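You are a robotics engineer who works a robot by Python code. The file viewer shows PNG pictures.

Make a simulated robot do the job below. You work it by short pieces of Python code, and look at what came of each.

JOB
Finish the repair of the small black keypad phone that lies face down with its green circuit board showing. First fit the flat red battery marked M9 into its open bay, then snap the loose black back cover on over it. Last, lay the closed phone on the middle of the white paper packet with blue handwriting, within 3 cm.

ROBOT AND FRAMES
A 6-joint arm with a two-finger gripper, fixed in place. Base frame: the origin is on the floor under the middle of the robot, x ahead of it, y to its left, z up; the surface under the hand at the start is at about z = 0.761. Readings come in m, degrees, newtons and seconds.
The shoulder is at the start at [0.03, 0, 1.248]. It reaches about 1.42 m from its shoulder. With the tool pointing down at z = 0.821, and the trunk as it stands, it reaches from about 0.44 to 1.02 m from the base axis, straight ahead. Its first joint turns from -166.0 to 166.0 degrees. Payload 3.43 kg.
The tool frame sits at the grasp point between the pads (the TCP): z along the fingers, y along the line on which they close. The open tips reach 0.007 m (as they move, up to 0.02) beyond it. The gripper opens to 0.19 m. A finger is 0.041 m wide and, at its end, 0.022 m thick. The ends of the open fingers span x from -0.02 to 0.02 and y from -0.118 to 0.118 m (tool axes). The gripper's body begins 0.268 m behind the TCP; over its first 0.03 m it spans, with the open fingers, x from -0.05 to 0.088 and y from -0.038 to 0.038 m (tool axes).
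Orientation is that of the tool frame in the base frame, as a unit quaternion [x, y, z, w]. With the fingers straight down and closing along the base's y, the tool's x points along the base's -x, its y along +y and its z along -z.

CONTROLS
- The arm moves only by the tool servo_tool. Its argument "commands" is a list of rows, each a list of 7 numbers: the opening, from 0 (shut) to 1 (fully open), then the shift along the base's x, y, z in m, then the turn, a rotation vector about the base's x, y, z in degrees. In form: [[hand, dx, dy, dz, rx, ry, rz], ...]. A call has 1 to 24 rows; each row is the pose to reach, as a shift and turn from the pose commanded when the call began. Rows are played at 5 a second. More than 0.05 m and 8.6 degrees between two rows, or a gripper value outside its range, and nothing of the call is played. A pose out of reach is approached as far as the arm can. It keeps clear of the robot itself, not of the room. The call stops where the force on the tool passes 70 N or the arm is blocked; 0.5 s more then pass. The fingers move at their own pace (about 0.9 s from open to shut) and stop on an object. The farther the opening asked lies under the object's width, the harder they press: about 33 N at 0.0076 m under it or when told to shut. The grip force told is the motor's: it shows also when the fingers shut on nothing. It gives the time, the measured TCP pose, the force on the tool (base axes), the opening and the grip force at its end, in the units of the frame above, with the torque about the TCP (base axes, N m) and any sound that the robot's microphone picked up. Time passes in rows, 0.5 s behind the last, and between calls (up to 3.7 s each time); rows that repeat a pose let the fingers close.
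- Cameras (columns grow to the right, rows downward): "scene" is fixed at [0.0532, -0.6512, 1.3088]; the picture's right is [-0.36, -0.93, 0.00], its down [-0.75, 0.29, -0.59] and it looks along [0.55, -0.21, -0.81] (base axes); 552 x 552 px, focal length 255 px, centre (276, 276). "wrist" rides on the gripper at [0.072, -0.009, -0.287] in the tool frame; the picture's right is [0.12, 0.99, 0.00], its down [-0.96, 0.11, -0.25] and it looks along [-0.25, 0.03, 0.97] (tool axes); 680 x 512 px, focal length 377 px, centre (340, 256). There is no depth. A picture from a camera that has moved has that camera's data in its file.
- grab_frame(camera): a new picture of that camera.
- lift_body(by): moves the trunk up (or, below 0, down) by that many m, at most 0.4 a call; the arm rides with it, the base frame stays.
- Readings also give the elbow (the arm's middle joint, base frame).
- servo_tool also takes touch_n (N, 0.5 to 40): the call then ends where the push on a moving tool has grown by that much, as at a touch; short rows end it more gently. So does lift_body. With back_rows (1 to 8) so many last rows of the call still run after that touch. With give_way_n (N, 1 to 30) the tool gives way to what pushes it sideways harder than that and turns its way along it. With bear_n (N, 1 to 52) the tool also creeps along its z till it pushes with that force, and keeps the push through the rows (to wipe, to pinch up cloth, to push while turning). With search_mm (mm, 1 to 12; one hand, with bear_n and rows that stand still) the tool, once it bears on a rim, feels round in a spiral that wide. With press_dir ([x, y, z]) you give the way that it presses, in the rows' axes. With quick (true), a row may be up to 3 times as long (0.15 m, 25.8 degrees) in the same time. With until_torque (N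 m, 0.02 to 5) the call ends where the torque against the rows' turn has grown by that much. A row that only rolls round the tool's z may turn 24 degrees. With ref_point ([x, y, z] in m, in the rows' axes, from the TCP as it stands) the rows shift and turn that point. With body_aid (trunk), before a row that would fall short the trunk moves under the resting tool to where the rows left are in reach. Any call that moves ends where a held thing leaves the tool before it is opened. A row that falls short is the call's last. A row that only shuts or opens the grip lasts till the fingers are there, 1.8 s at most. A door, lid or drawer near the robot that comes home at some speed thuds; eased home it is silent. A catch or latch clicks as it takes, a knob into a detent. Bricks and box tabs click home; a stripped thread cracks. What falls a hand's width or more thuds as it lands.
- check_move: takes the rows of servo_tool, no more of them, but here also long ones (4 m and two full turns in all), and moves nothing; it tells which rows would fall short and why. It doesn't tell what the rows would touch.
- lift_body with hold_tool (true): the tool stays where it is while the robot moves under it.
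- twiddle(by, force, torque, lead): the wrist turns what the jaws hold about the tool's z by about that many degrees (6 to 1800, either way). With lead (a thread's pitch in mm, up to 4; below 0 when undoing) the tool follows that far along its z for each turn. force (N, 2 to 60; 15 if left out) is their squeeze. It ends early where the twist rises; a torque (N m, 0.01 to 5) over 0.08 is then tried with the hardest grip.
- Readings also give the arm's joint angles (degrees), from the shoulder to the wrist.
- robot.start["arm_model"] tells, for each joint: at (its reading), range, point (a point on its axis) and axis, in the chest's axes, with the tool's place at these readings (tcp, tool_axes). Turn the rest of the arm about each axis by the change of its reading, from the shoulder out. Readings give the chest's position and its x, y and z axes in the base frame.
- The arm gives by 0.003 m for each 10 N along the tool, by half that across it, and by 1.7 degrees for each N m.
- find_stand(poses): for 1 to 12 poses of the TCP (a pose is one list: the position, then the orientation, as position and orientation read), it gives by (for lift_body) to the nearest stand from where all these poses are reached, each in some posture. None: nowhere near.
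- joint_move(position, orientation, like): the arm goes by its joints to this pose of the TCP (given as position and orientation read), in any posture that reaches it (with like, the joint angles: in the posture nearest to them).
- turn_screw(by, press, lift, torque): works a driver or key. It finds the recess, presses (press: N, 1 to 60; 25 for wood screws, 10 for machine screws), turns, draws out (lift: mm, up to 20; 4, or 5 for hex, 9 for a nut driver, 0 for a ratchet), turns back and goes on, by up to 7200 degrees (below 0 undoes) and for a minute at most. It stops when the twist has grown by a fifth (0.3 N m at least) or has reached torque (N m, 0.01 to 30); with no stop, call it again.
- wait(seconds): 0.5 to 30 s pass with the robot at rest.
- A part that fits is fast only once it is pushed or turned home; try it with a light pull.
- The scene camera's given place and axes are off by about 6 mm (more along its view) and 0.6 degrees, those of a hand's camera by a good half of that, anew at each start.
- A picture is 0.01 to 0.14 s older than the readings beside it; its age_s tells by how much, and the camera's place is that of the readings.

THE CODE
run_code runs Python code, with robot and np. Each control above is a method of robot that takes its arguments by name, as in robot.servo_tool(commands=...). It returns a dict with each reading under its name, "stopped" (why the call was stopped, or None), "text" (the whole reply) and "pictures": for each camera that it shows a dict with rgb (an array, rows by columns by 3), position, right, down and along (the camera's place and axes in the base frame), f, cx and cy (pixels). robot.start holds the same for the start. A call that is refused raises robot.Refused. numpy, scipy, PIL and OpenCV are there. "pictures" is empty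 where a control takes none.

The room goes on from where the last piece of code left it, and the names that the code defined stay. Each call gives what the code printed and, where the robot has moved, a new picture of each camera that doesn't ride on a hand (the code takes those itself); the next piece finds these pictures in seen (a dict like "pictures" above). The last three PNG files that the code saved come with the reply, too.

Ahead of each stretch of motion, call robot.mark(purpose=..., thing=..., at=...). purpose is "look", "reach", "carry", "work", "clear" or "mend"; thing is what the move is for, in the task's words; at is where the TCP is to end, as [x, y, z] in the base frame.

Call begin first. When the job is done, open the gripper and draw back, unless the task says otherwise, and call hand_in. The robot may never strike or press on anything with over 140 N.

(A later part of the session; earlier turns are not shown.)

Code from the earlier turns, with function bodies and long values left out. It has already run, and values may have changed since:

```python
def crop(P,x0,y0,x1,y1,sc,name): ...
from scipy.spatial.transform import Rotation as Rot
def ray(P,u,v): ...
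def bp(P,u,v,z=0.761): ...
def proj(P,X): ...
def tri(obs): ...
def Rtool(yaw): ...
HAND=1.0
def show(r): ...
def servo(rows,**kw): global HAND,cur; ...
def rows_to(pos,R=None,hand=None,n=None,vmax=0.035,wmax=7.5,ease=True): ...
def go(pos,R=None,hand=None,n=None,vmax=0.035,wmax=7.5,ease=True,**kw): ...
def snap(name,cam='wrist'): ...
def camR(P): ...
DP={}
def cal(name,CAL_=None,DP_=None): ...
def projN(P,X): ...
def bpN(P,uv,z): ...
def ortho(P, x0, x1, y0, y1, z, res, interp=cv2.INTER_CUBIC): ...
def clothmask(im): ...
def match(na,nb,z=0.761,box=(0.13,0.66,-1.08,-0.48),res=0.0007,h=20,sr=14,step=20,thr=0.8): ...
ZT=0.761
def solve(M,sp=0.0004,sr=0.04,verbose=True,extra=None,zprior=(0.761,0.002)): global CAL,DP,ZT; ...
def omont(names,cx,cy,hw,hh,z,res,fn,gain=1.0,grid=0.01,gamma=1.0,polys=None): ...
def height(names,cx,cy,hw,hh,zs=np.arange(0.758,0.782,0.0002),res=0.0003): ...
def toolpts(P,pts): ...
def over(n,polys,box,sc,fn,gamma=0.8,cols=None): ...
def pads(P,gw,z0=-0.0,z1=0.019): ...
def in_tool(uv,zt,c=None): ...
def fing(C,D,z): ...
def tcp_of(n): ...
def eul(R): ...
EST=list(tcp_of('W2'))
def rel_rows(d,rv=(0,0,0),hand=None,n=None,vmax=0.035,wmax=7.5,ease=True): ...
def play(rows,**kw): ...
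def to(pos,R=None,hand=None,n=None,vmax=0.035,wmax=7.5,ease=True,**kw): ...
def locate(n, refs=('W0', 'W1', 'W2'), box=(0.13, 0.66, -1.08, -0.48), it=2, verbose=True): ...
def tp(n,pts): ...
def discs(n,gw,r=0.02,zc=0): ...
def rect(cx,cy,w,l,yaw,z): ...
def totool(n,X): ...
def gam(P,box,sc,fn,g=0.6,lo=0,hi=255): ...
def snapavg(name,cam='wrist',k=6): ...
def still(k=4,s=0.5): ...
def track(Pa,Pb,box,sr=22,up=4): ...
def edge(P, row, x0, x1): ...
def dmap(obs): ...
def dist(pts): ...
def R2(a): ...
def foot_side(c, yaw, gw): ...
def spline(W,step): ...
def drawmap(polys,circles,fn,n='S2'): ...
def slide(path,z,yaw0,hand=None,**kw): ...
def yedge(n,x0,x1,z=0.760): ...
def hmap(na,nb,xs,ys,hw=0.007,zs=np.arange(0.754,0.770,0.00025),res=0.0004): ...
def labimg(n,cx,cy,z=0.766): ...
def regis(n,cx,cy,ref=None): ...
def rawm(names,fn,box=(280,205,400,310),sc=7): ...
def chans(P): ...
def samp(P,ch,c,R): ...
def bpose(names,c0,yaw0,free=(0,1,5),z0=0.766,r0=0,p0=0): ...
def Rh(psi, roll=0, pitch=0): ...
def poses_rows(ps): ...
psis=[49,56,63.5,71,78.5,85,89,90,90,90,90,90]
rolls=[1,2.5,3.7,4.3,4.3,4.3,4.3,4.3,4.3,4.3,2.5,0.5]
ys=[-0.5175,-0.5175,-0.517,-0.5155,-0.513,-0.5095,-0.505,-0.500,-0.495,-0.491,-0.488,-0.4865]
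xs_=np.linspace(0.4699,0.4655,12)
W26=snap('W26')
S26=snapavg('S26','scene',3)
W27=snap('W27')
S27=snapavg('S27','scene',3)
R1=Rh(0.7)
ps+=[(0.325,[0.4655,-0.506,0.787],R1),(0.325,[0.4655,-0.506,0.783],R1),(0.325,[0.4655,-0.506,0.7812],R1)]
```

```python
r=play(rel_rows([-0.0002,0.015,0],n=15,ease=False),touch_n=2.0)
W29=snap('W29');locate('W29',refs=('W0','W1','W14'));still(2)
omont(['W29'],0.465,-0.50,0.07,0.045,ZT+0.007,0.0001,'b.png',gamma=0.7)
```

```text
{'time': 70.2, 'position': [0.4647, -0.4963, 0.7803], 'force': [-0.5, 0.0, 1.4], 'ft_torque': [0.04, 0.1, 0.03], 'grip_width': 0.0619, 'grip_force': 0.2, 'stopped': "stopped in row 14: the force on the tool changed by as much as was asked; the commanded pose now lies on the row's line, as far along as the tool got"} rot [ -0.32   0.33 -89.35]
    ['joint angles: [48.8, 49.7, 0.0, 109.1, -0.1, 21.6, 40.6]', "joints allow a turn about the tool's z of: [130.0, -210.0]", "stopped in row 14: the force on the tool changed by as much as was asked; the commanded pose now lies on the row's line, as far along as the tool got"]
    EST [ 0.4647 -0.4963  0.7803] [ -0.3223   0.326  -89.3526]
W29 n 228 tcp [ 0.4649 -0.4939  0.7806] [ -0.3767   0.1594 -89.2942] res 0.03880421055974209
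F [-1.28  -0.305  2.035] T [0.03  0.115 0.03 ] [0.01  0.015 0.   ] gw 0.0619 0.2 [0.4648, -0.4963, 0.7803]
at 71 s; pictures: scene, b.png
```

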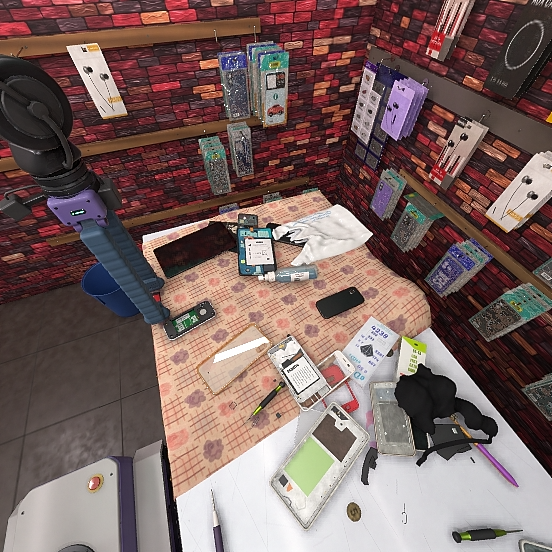

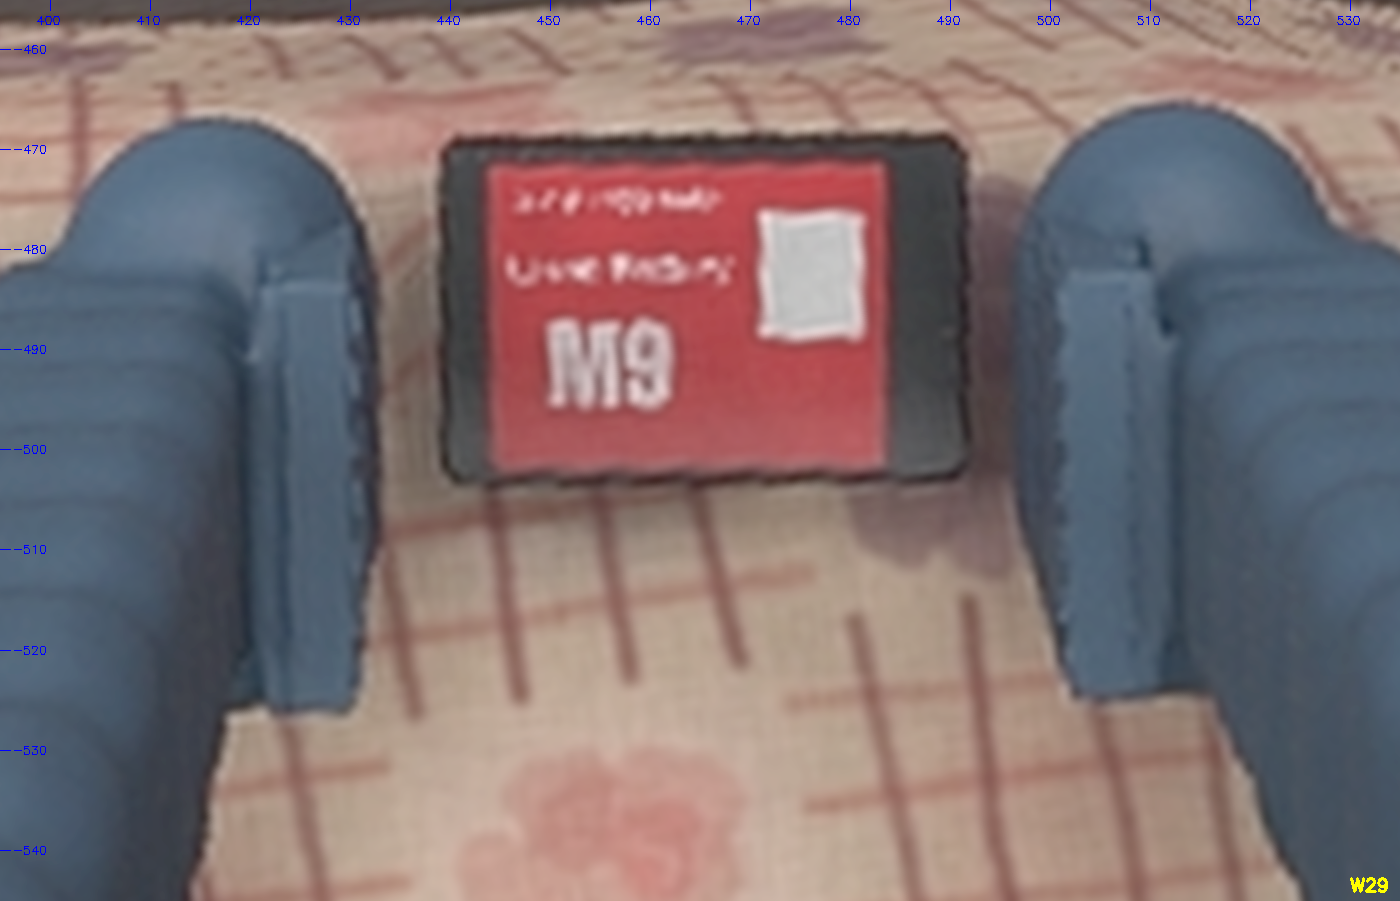

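```python
EST[0]=np.array([0.4652,-0.4938,0.7803]);EST[1]=Rh(0.7)
piv=np.array([0,0,0.0192]); tip0=EST[0]+EST[1].apply(piv)
ps=[]
for t,g in zip([0.2,0.45,0.7,0.9,1,1],[0.0585,0.055,0.055,0.055,0.055,0.055]):
    R=Rh(0.8,0,6.8*t); tip=tip0+np.array([0.0006*t,0.0034*t*t,-0.0005*t])
    ps.append((g/0.19,tip-R.apply(piv),R))
r=play(poses_rows(ps))
W30=snap('W30');locate('W30',refs=('W0','W1','W14'))
r=play([[0.0517/0.19,0,0,0,0,0,0]]*2+[[0.0484/0.19,0,0,0,0,0,0]]*2)
W31=snap('W31');locate('W31',refs=('W0','W1','W14'));still(2)
q=bpose('W31',(0.465,-0.486),90,free=(0,1,4,5),r0=-6,z0=0.7687)
rawm(['W30','W31'],'a.png',box=(265,195,415,305),sc=6)
```

```text
{'time': 72.7, 'position': [0.4656, -0.4955, 0.7809], 'force': [1.1, -1.8, 2.2], 'ft_torque': [-0.04, 0.03, 0.05], 'grip_width': 0.0554, 'grip_force': 0.1, 'stopped': None} rot [  0.04   6.98 -89.27]
    ['joint angles: [51.4, 51.7, 0.0, 103.3, 8.5, 30.8, 30.2]', "joints allow a turn about the tool's z of: [140.0, -200.0]"]
    EST [ 0.4658 -0.4927  0.7797] [  0.    6.8 -89.2]
W30 n 216 tcp [ 0.4655 -0.4936  0.7815] [ -0.0769   6.9003 -89.2277] res 0.03649755987742244
{'time': 74.1, 'position': [0.4643, -0.4951, 0.7828], 'force': [0.6, -1.4, 3.9], 'ft_torque': [-0.04, -0.09, -0.01], 'grip_width': 0.0484, 'grip_force': 0.5, 'stopped': None} rot [  0.21   6.81 -89.18]
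    ['mean force: [0.27, -0.58, 3.0]', 'joint angles: [51.4, 51.5, 0.0, 103.7, 8.5, 30.3, 30.2]', "joints allow a turn about the tool's z of: [140.0, -200.0]"]
    EST [ 0.4658 -0.4927  0.7797] [  0.    6.8 -89.2]
W31 n 210 tcp [ 0.4652 -0.493   0.7818] [  0.0144   6.6235 -89.1743] res 0.03246027485151765
F [ 0.425 -0.07   3.405] T [-0.025 -0.085  0.   ] [0.005 0.045 0.02 ] gw 0.0484 0.5 [0.4642, -0.495, 0.7827]
['W31'] c [ 464.7 -486.   768.7] pitch/roll/yaw [ 0.  -4.6 91.1] in tool [ 5.4 -0.4 13.8] res 0.119
at 75 s; pictures: scene, a.png
```

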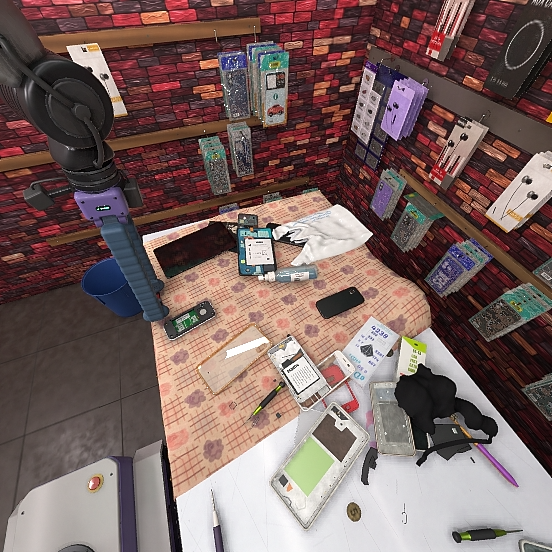

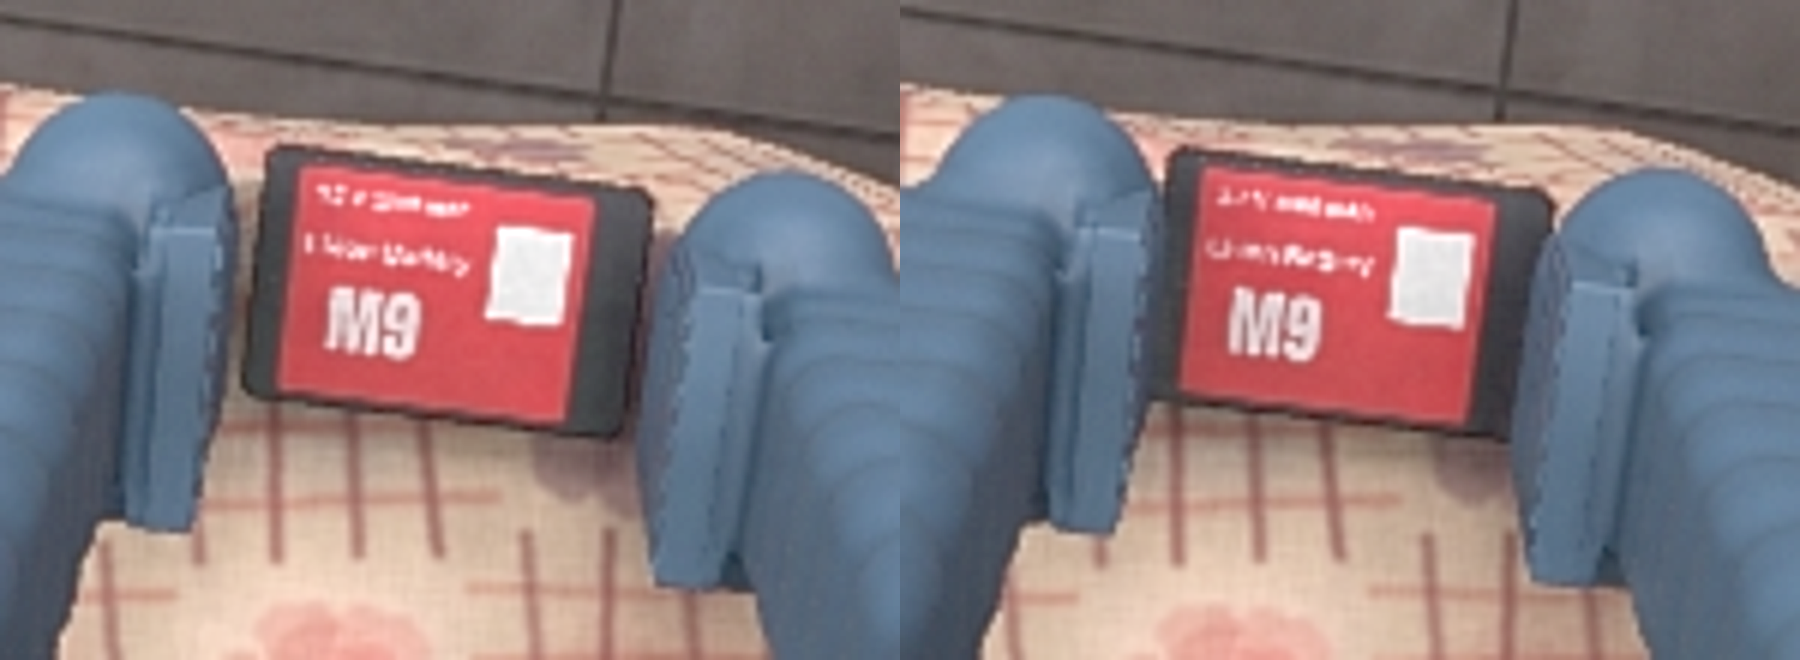

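```python
robot.mark(purpose='mend',thing='flat red battery marked M9',at=[0.4654,-0.4975,0.7803])
g=0.0548/0.19
ps=[(g,EST[0].copy(),EST[1])]
for t in (0.35,0.7,1,1):
    ps.append((g,EST[0]*(1-t)+np.array([0.4656,-0.4975,0.7790])*t,Rh(0.9,0,6.8*(1-t))))
r=play(poses_rows(ps))
W32=snap('W32');locate('W32',refs=('W0','W1','W14'))
r=play([[0.0516/0.19,0,0,0,0,0,0]]*2+[[0.0484/0.19,0,0,0,0,0,0]]*2)
W33=snap('W33');locate('W33',refs=('W0','W1','W14'));still(2)
q=bpose('W32',(0.465,-0.486),90,free=(0,1,4,5),r0=-6,z0=0.7687)
q=bpose('W33',(0.465,-0.486),90,free=(0,1,3,4,5),r0=-6,z0=0.7687)
rawm(['W32','W33'],'a.png',box=(265,195,415,305),sc=6)
```

```text
{'time': 76.5, 'position': [0.4647, -0.5003, 0.7814], 'force': [-0.6, -0.3, 2.7], 'ft_torque': [0.06, -0.01, 0.03], 'grip_width': 0.0543, 'grip_force': 0.1, 'stopped': None} rot [  0.16   0.16 -89.11]
    ['joint angles: [49.2, 49.7, 0.0, 108.9, 0.9, 21.4, 39.1]', "joints allow a turn about the tool's z of: [130.0, -210.0]"]
    EST [ 0.4656 -0.4975  0.779 ] [  0.    0.  -89.1]
W32 n 229 tcp [ 0.4652 -0.4983  0.7809] [  0.1446   0.1059 -89.1408] res 0.038620974469716726
{'time': 77.5, 'position': [0.4645, -0.5003, 0.7819], 'force': [0.1, 0.1, 3.7], 'ft_torque': [0.0, -0.09, -0.02], 'grip_width': 0.0491, 'grip_force': 1.9, 'stopped': None} rot [  0.16  -0.16 -89.19]
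    ['mean force: [-0.26, -0.36, 3.01]', 'joint angles: [49.1, 49.6, 0.0, 109.3, 0.2, 20.9, 39.9]', "joints allow a turn about the tool's z of: [130.0, -210.0]"]
    EST [ 0.4656 -0.4975  0.779 ] [  0.    0.  -89.1]
W33 n 215 tcp [ 0.465  -0.4983  0.7814] [  0.1019  -0.2758 -89.1842] res 0.03610419641534182
F [-0.245  0.23   4.02 ] T [ 0.07  -0.12  -0.025] [0.01  0.02  0.015] gw 0.0491 1.6 [0.4646, -0.5003, 0.7819]
['W32'] c [ 467.6 -489.7  768.7] pitch/roll/yaw [ 0.  -2.9 90.5] in tool [ 8.5  2.5 12.2] res 0.156
['W33'] c [ 465.4 -489.8  768.7] pitch/roll/yaw [ 2.4 -2.4 90.4] in tool [ 8.5  0.4 12.6] res 0.179
at 79 s; pictures: scene, a.png
```

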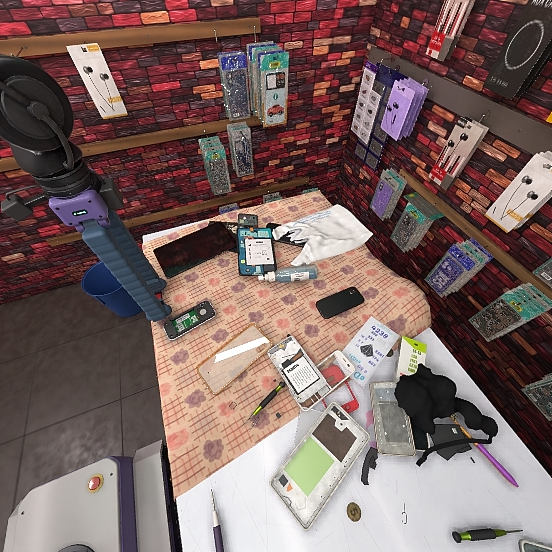

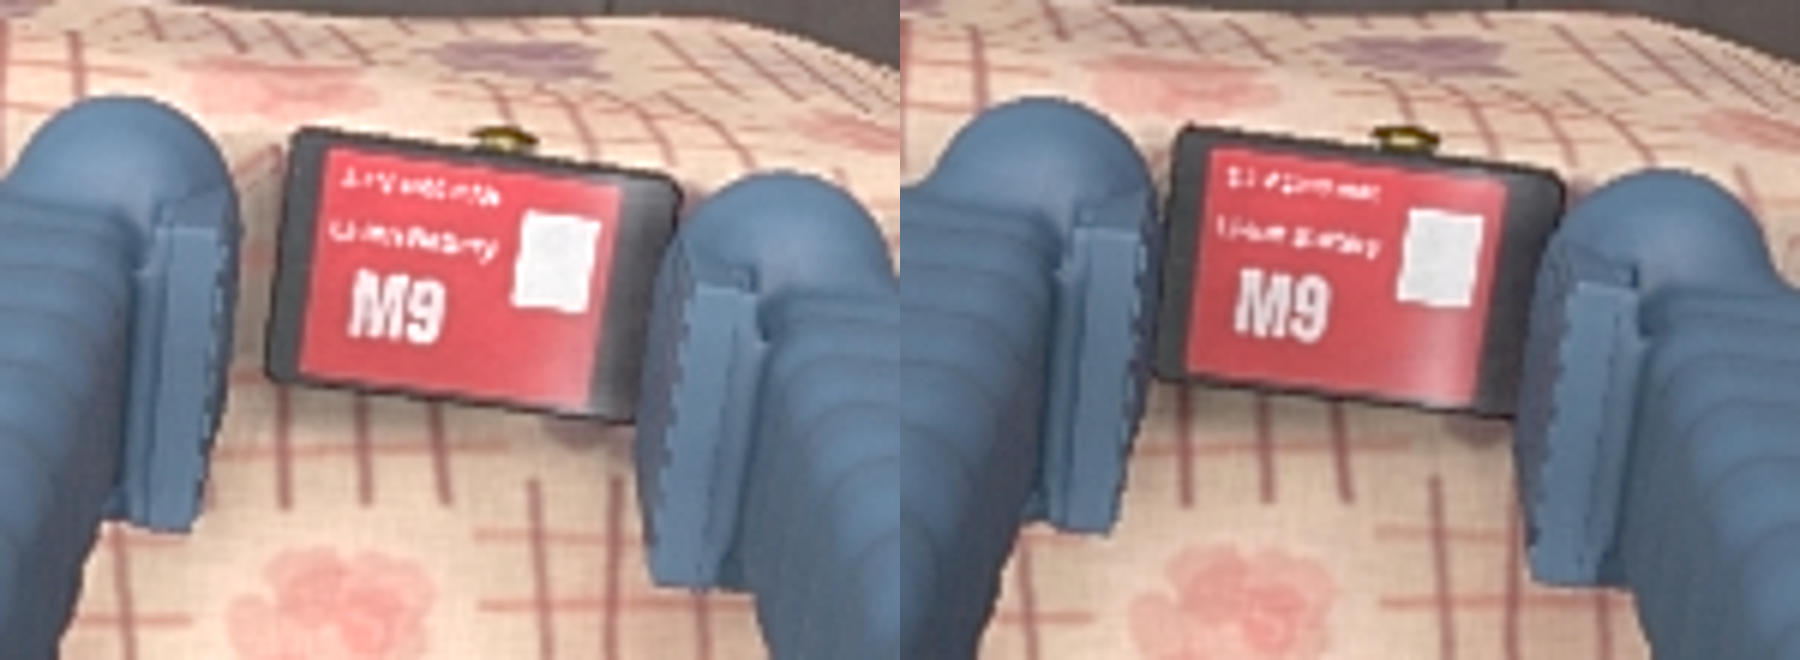

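```python
robot.mark(purpose='mend',thing='flat red battery marked M9',at=[0.458,-0.481,0.783])
EST[0]=np.array([0.4654,-0.4980,0.7795])
g=0.0516/0.19
piv=np.array([0,0.037,0.0192])
def cage(c,psi,ro,off=-0.0085,z=0.7814):
    p=np.r_[np.array(c)+R2(psi)@np.array([0,off]),z]
    return p+Rh(psi).apply(piv)-Rh(psi,ro).apply(piv),Rh(psi,ro)
ps=[(HAND,*cage((0.4654,-0.4897),0.9,0)),(g,*cage((0.4654,-0.4897),0.9,0)),(g,*cage((0.4654,-0.4897),0.9,-2.0))]
psis=[-2,-7,-14,-21.5,-29,-36.5,-44,-51.5,-59,-66.5,-74,-81,-87,-90.5,-91,-91]
adv=[0,0,0,0,0,0,0.0003,0.0008,0.0015,0.0024,0.0034,0.0045,0.0057,0.0069,0.008,0.0087]
for psi,a in zip(psis,adv): ps.append((g,*cage((0.4654,-0.4897+a),psi,-2.6)))
r=play(poses_rows(ps))
W34=snap('W34');S34=snapavg('S34','scene',3);locate('W34',refs=('W0','W1','W14'))
q=bpose(['W34','S34'],(0.465,-0.482),0,free=(0,1,2,3,4,5),p0=4,z0=0.768)
omont(['W34'],0.465,-0.48,0.06,0.055,ZT+0.007,0.0001,'b.png',gamma=0.7)
```

```text
{'time': 82.6, 'position': [0.4569, -0.4841, 0.7836], 'force': [0.7, -1.3, 2.1], 'ft_torque': [-0.06, 0.02, -0.01], 'grip_width': 0.052, 'grip_force': 0.4, 'stopped': None} rot [ -2.41   0.21 179.08]
    ['joint angles: [49.7, 49.2, 0.0, 109.9, 4.5, 22.6, 127.1]', "joints allow a turn about the tool's z of: [40.0, -300.0]"]
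    EST [ 0.4569 -0.4818  0.7831] [ -2.6   0.  179. ]
W34 n 258 tcp [ 0.4567 -0.4819  0.7842] [ -2.3845   0.1368 178.9947] res 0.04880096388490518
['W34', 'S34'] c [ 461.5 -481.4  769. ] pitch/roll/yaw [ 5.  -2.5 13.6] in tool [ 4.7  0.  15.3] res 0.209
at 83 s; pictures: scene, b.png
```

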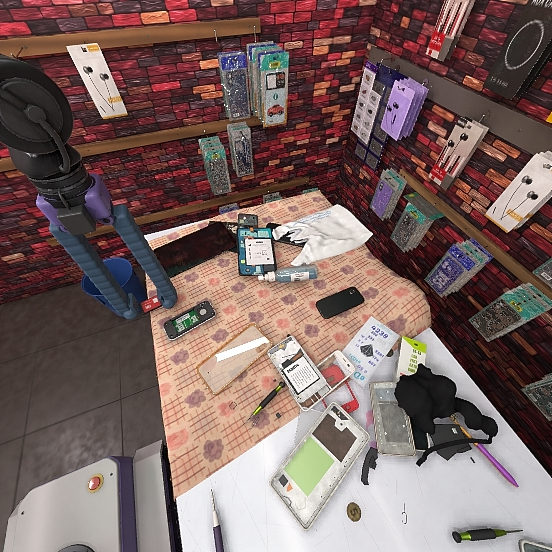

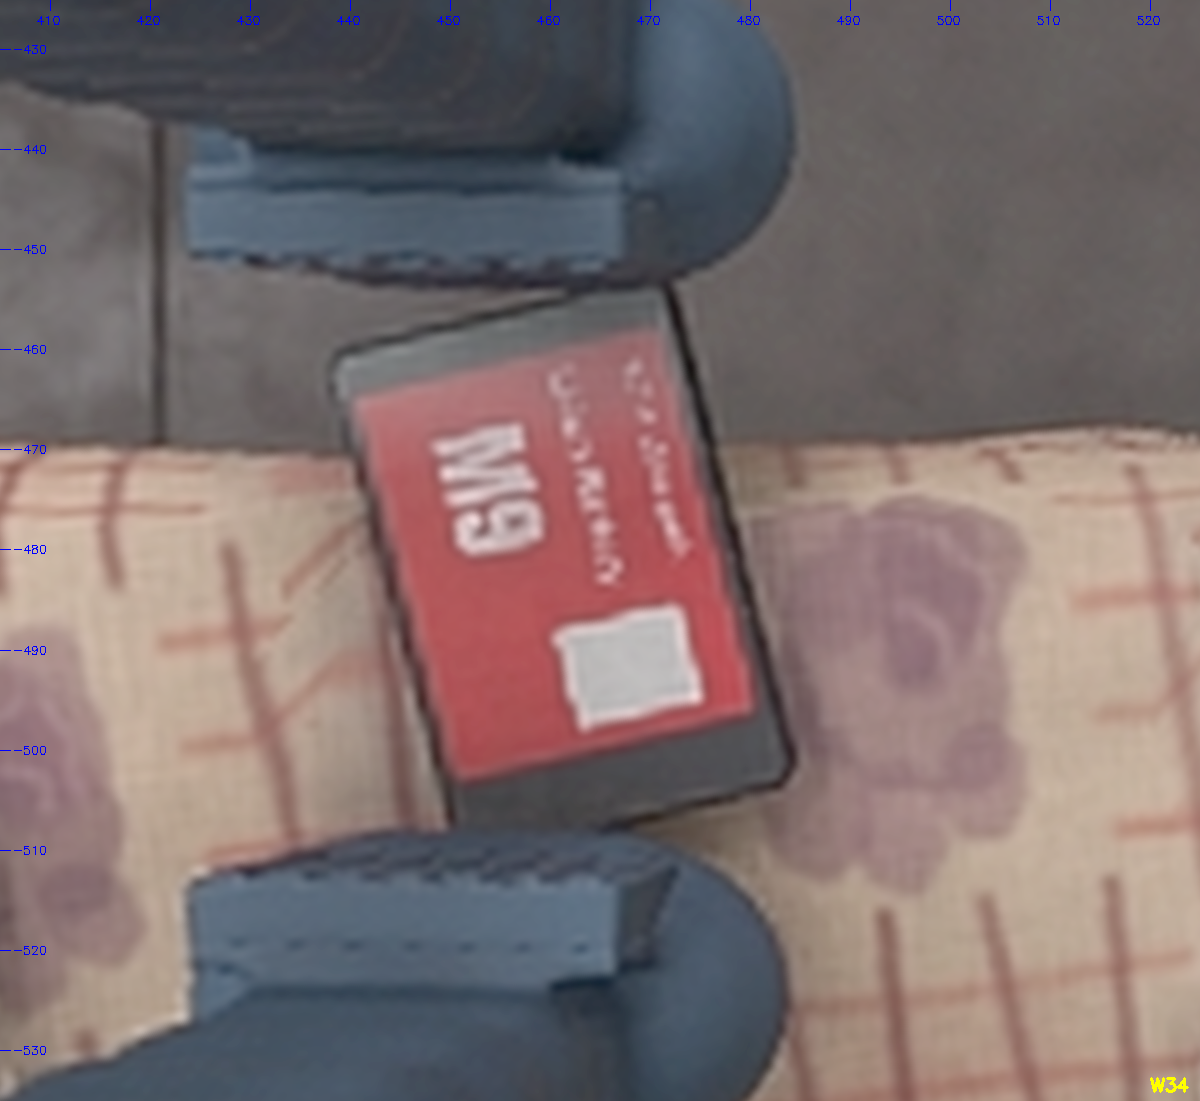

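```python
c=np.array([0.4615,-0.4814,0]); ps=[]
for a in (-3,-7.5,-11.5,-13.5):
    Rz=Rot.from_euler('z',a,degrees=True); ps.append((HAND,c+Rz.apply(EST[0]-c),Rz*EST[1]))
r=play(poses_rows(ps))
W35=snap('W35');S35=snapavg('S35','scene',3);locate('W35',refs=('W0','W1','W14'))
q=bpose(['W35','S35'],(0.4615,-0.4814),0,free=(0,1,2,3,4,5),p0=4,z0=0.768)
omont(['W35'],0.465,-0.48,0.06,0.055,ZT+0.007,0.0001,'b.png',gamma=0.7)
```

```text
{'time': 83.7, 'position': [0.4561, -0.4826, 0.7841], 'force': [0.7, -0.1, 1.6], 'ft_torque': [-0.04, 0.0, 0.02], 'grip_width': 0.052, 'grip_force': 0.2, 'stopped': None} rot [ -2.46   0.27 165.52]
    ['joint angles: [49.9, 49.0, 0.0, 110.6, 5.7, 21.8, 139.3]', "joints allow a turn about the tool's z of: [30.0, -310.0]"]
    EST [ 0.4569 -0.4807  0.7831] [ -2.6   0.  165.5]
W35 n 217 tcp [ 0.4566 -0.4804  0.784 ] [ -2.4385   0.1221 166.1945] res 0.051631540859543856
['W35', 'S35'] c [ 461.5 -480.9  769.3] pitch/roll/yaw [ 4.3 -2.4  0.9] in tool [ 4.8 -0.  14.8] res 0.241
at 84 s; pictures: scene, b.png
```

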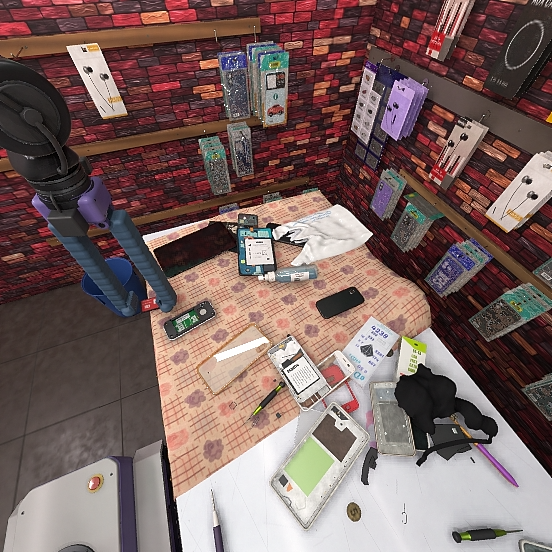

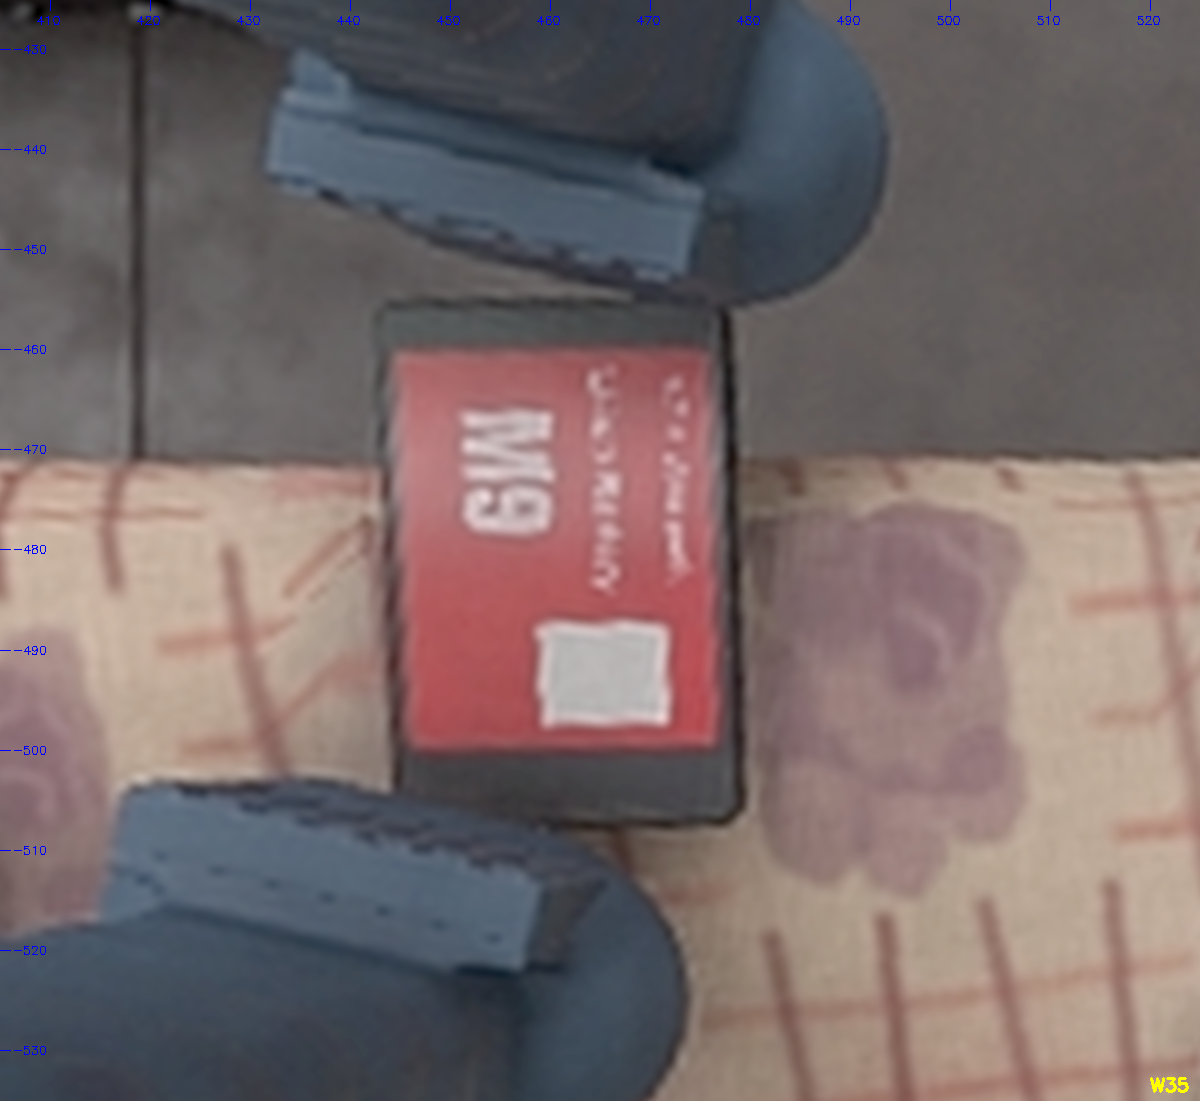

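```python
robot.mark(purpose='reach',thing='flat red battery marked M9',at=[0.4612,-0.4525,0.780])
r=play([[HAND,0,0,0.0015,0,0,0],[HAND,0,0,0.004,0,0,0],[HAND,0,0,0.009,0,0,0]])
W36=snap('W36');locate('W36',refs=('W0','W1','W14'))
q=bpose('W36',(0.4615,-0.4814),0,free=(0,1,5),p0=4.3,z0=0.769)
if abs(q[1]+481)<2.5 and abs(q[5])<4:
    bx,byaw=q[0]/1e3,q[5]
    tgt=np.array([bx-0.0285*np.sin(np.radians(byaw))+0.0003,-0.4520,0.786])
    p0=EST[0].copy(); ps=[]
    N=14
    for i in range(1,N+1):
        t=i/N; s=0.75*t+0.25*(3*t*t-2*t**3)
        p=p0+(tgt-p0)*s; p[2]=0.7925+0.005*np.sin(np.pi*min(1,t*1.0))
        ps.append((HAND+(0.044/0.19-HAND)*s,p,Rh(-104.5+(byaw+104.5)*s,-2.6*(1-s))))
    ps+=[(0.044/0.19,tgt+[0,0,0.002],Rh(byaw)),(0.044/0.19,tgt,Rh(byaw))]
    r=play(poses_rows(ps))
    W37=snap('W37');S37=snapavg('S37','scene',3);locate('W37',refs=('W0','W1','W14'))
    q=bpose(['W37','W36','S37'],(0.4615,-0.4814),0,free=(0,1,2,3,4,5),p0=4,z0=0.768)
    omont(['W37'],0.465,-0.47,0.06,0.055,ZT+0.009,0.0001,'b.png',gamma=0.7)
else: crop(W36,220,150,460,360,5,'a.png')
```

```text
{'time': 84.6, 'position': [0.4565, -0.4808, 0.7916], 'force': [-0.3, -0.4, -0.2], 'ft_torque': [-0.02, 0.01, 0.03], 'grip_width': 0.052, 'grip_force': 0.0, 'stopped': None} rot [ -2.57   0.25 165.52]
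    ['joint angles: [49.9, 48.3, 0.0, 110.7, 5.7, 22.4, 139.3]', "joints allow a turn about the tool's z of: [30.0, -310.0]"]
    EST [ 0.4569 -0.4807  0.7921] [ -2.6   0.  165.5]
W36 n 212 tcp [ 0.4565 -0.4795  0.7916] [ -2.4389   0.139  165.5088] res 0.04839678162996058
['W36'] c [ 461.6 -480.6  769. ] pitch/roll/yaw [ 4.3  0.  -0.2] in tool [ 5.1  0.7 22.6] res 0.145
{'time': 88.1, 'position': [0.4611, -0.4536, 0.7867], 'force': [0.5, 0.2, 0.6], 'ft_torque': [0.03, 0.03, -0.04], 'grip_width': 0.0453, 'grip_force': 0.1, 'stopped': None} rot [  0.08  -0.08 -90.32]
    ['joint angles: [46.5, 47.6, 0.0, 114.7, 0.0, 17.7, 43.8]', "joints allow a turn about the tool's z of: [130.0, -210.0]"]
    EST [ 0.462 -0.452  0.786] [  0.      0.    -90.173]
W37 n 225 tcp [ 0.4615 -0.4517  0.7864] [ -0.0899  -0.1089 -90.3396] res 0.04417571134602968
['W37', 'W36', 'S37'] c [ 461.6 -480.5  768.9] pitch/roll/yaw [4.1 1.8 0.1] in tool [-28.8   0.3  17.6] res 0.213
at 88 s; pictures: scene, b.png
```

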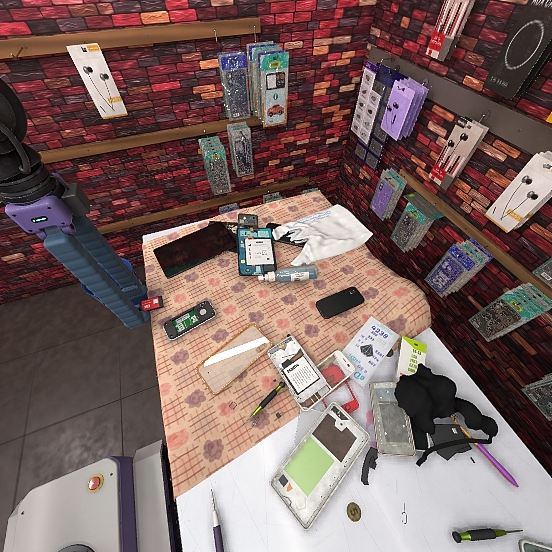

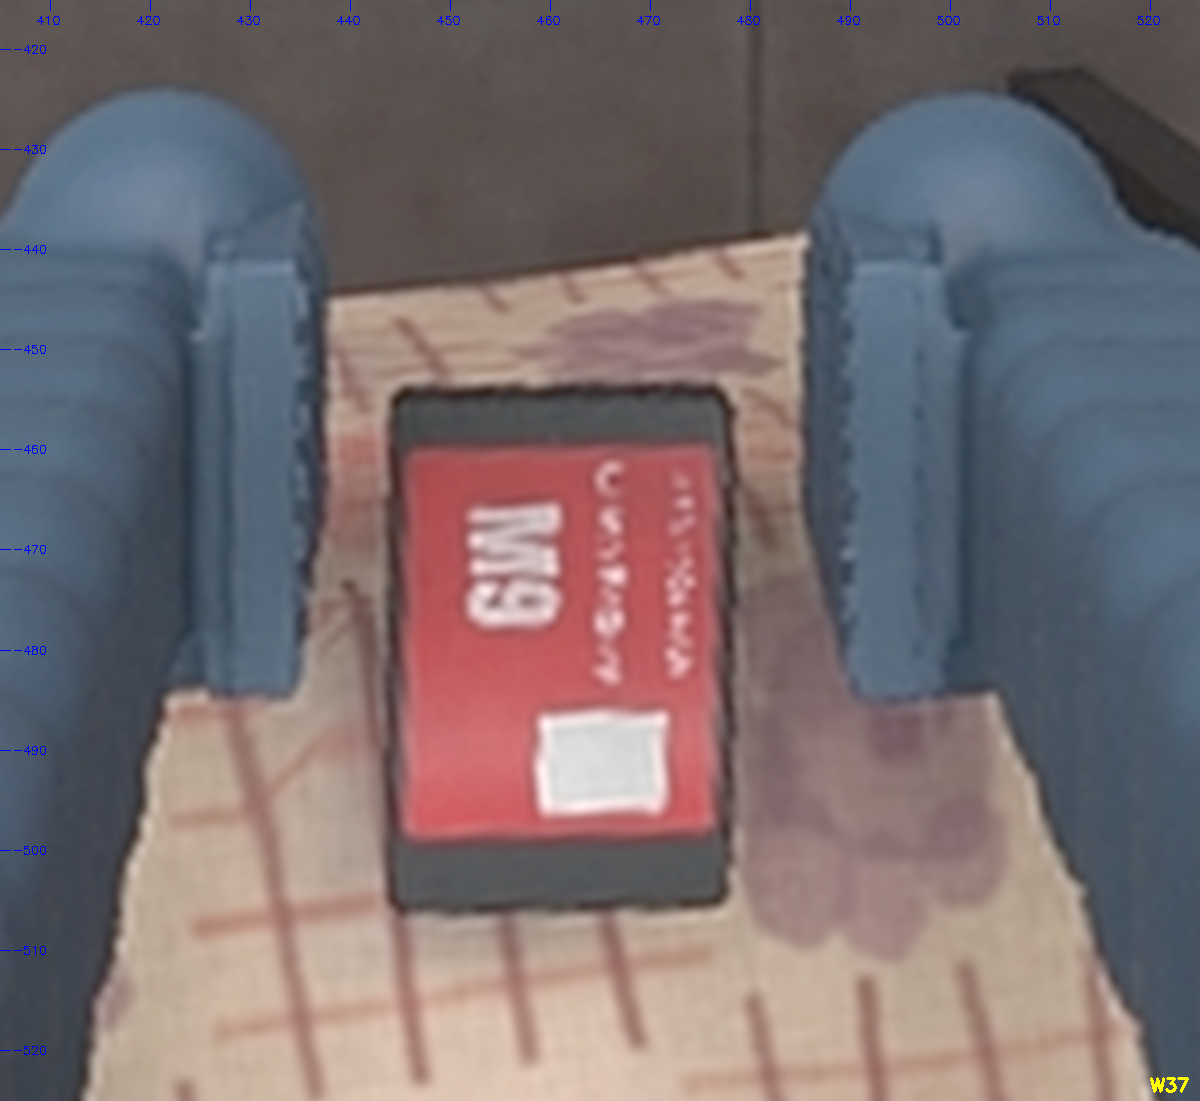

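```python
EST[0]=np.array([0.4615,-0.4517,0.7862])
r=play(rel_rows([-0.0002,0,-0.0065],n=6,ease=False),touch_n=2.5)
if r['stopped'] is None:
    r=play(rel_rows([0,-0.008,0],n=9,ease=False),touch_n=2.0)
W38=snap('W38');locate('W38',refs=('W0','W1','W14'));still(2)
omont(['W38'],0.465,-0.47,0.06,0.055,ZT+0.009,0.0001,'b.png',gamma=0.7)
```

```text
{'time': 89.8, 'position': [0.4606, -0.4538, 0.7783], 'force': [-0.6, -0.5, 0.5], 'ft_torque': [0.01, 0.0, -0.01], 'grip_width': 0.0453, 'grip_force': 0.1, 'stopped': None} rot [ -0.08   0.08 -90.49]
    ['joint angles: [46.5, 48.3, 0.0, 114.5, 0.1, 17.2, 43.8]', "joints allow a turn about the tool's z of: [130.0, -210.0]"]
    EST [ 0.4613 -0.4517  0.7797] [  0.      0.    -90.173]
{'time': 92.3, 'position': [0.4622, -0.4609, 0.7801], 'force': [0.7, 0.1, 2.4], 'ft_torque': [0.0, 0.06, 0.04], 'grip_width': 0.0452, 'grip_force': 0.0, 'stopped': "stopped in row 9: the force on the tool changed by as much as was asked; the commanded pose now lies on the row's line, as far along as the tool got"} rot [ -0.08  -0.08 -90.32]
    ['joint angles: [46.8, 48.4, 0.0, 113.8, -0.3, 17.8, 43.8]', "joints allow a turn about the tool's z of: [130.0, -210.0]", "stopped in row 9: the force on the tool changed by as much as was asked; the commanded pose now lies on the row's line, as far along as the tool got"]
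    EST [ 0.4622 -0.4609  0.7801] [ -0.0808  -0.0813 -90.3241]
W38 n 219 tcp [ 0.4619 -0.4587  0.7802] [ -0.1623  -0.1957 -90.3939] res 0.040052923024387885
F [0.625 0.375 1.86 ] T [-0.02   0.055 -0.005] [0.03  0.005 0.035] gw 0.0452 0.1 [0.462, -0.4607, 0.7799]
at 93 s; pictures: scene, b.png
```

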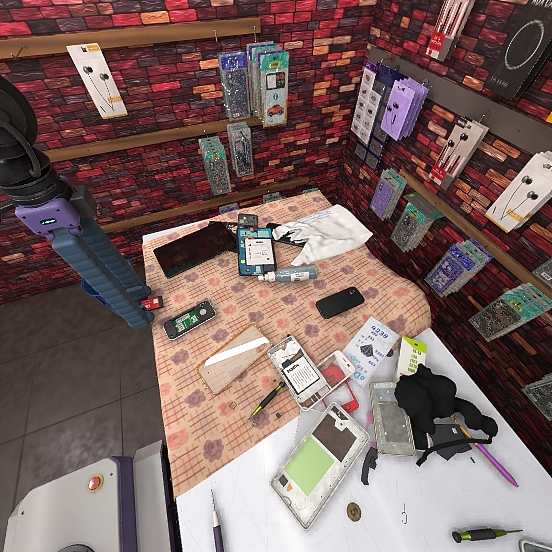

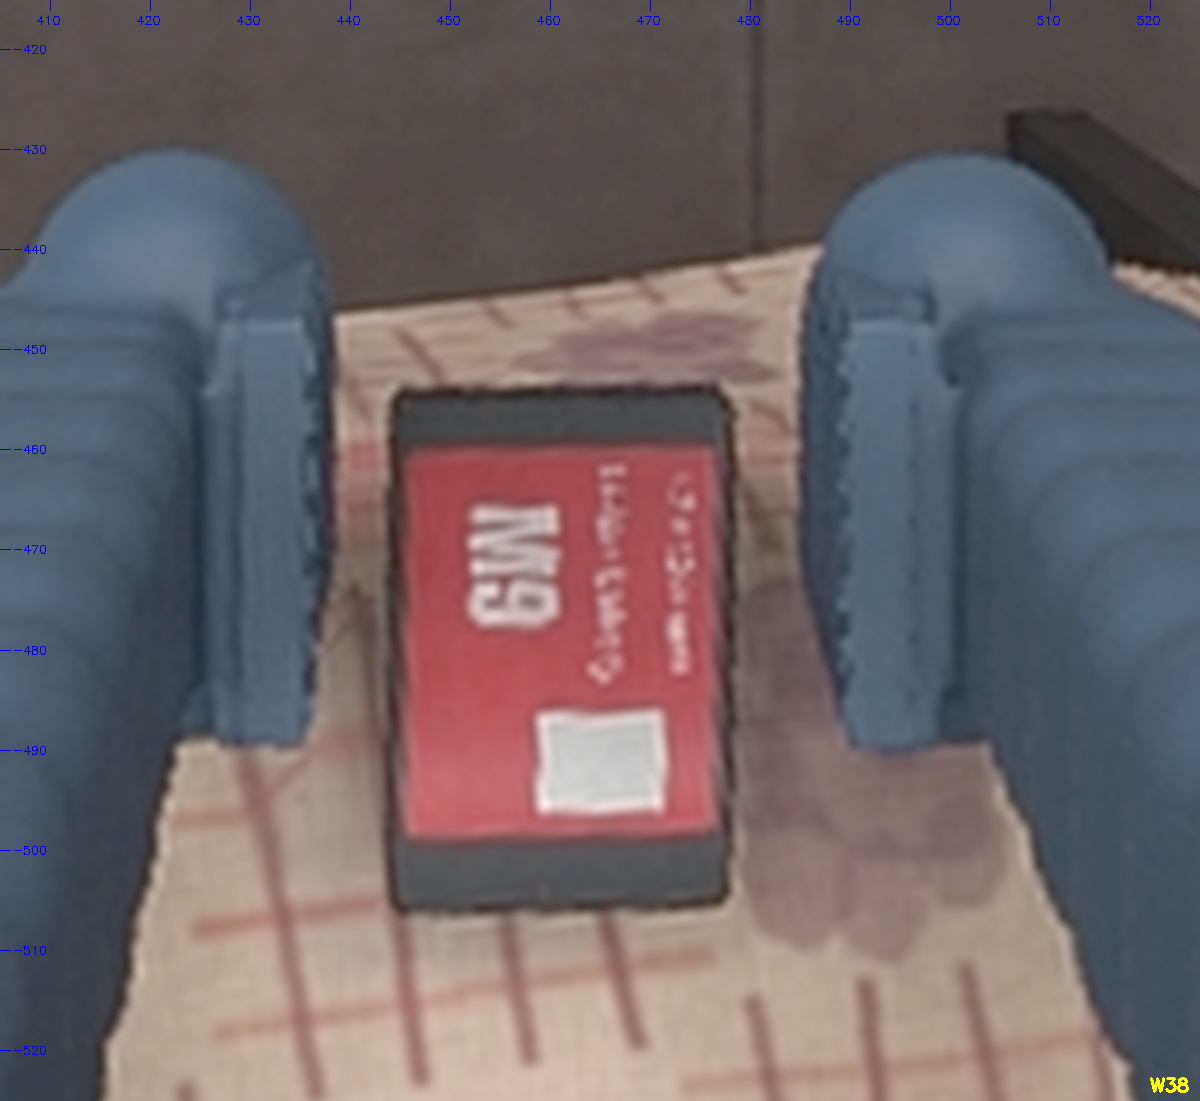

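```python
EST[0]=np.array([0.4618,-0.4588,0.7798]);EST[1]=Rh(-0.3)
d=[-0.0005,0.0007,0]
r=play([[0.0378/0.19,*d,0,0,0]]*2+[[0.0345/0.19,*d,0,0,0]]*2+[[0.0300/0.19,*d,0,0,0]]*2)
W39=snap('W39');locate('W39',refs=('W0','W1','W14'));still(2)
q=bpose('W39',(0.4615,-0.4808),0,free=(0,1,4,5),p0=4.1,z0=0.7689)
omont(['W39'],0.465,-0.47,0.05,0.05,ZT+0.009,0.0001,'b.png',gamma=0.7)
```

```text
{'time': 95.3, 'position': [0.4611, -0.4598, 0.7795], 'force': [0.8, -0.1, 0.3], 'ft_torque': [-0.02, 0.05, -0.02], 'grip_width': 0.0333, 'grip_force': 9.0, 'stopped': None} rot [ -0.24   0.08 -90.41]
    ['mean force: [0.28, 0.22, 0.64]', 'joint angles: [46.9, 48.4, 0.0, 113.9, 0.0, 17.8, 43.5]', "joints allow a turn about the tool's z of: [130.0, -210.0]"]
    EST [ 0.4613 -0.4581  0.7798] [  0.    0.  -90.3]
W39 n 222 tcp [ 0.4607 -0.4579  0.7802] [ -0.0757  -0.0046 -90.4129] res 0.04504149158910828
F [-0.12 -0.05  0.03] T [ 0.025 -0.015  0.005] [0.005 0.005 0.005] gw 0.0333 9.7 [0.461, -0.4599, 0.7795]
['W39'] c [ 459.1 -484.1  768.9] pitch/roll/yaw [ 4.1 88.6 11.8] in tool [-26.2  -1.4  11.3] res 0.275
at 96 s; pictures: scene, b.png
```

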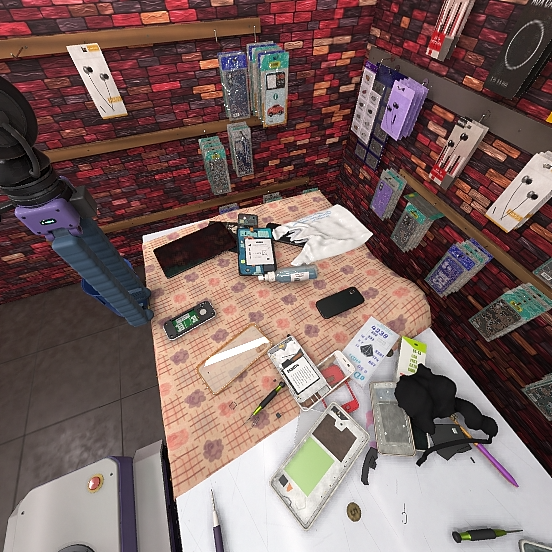

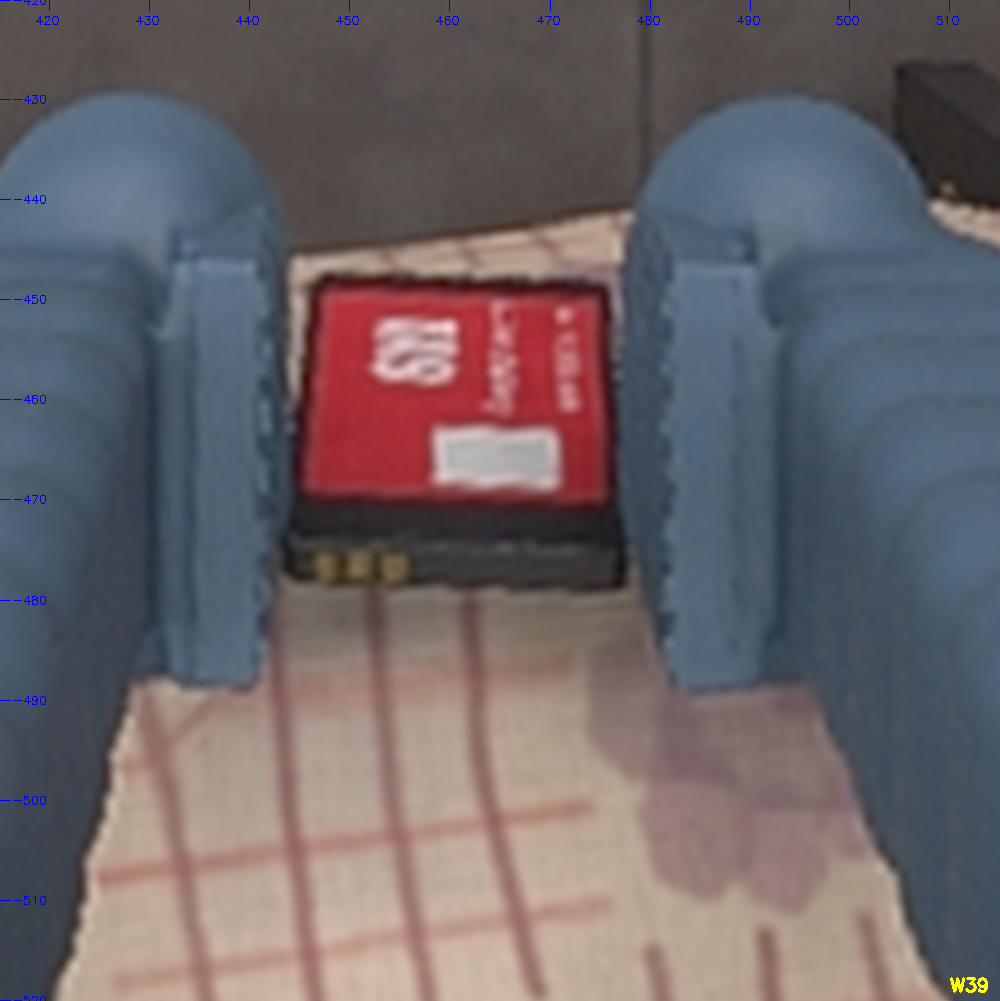

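```python
W39=snapavg('W39b','wrist',4);DP['W39b']=DP['W39']
S39=snapavg('S39','scene',4)
for p0,z0 in ((-50,0.765),(-65,0.765),(-65,0.755),(-75,0.76)):
    q=bpose('W39b',(0.461,-0.4605),0,free=(0,1,2,3,4,5),p0=p0,z0=z0)
gam(S39,(115,275,180,335),16,'a.png',0.7,5,200)
gam(W39,(295,215,385,290),14,'b.png',0.6,5,200)
```

```text
['W39b'] c [ 461.7 -466.1  743.3] pitch/roll/yaw [-69.9  -1.6  -0.4] in tool [-8.1  1.3 36.9] res 0.197
['W39b'] c [ 461.7 -466.1  743.4] pitch/roll/yaw [-69.9  -1.6  -0.4] in tool [-8.1  1.3 36.8] res 0.197
['W39b'] c [ 461.7 -466.1  743.4] pitch/roll/yaw [-69.9  -1.6  -0.4] in tool [-8.1  1.3 36.8] res 0.197
['W39b'] c [ 461.7 -466.1  743.4] pitch/roll/yaw [-69.9  -1.6  -0.4] in tool [-8.1  1.3 36.8] res 0.197
at 96 s; pictures: a.png, b.png
```

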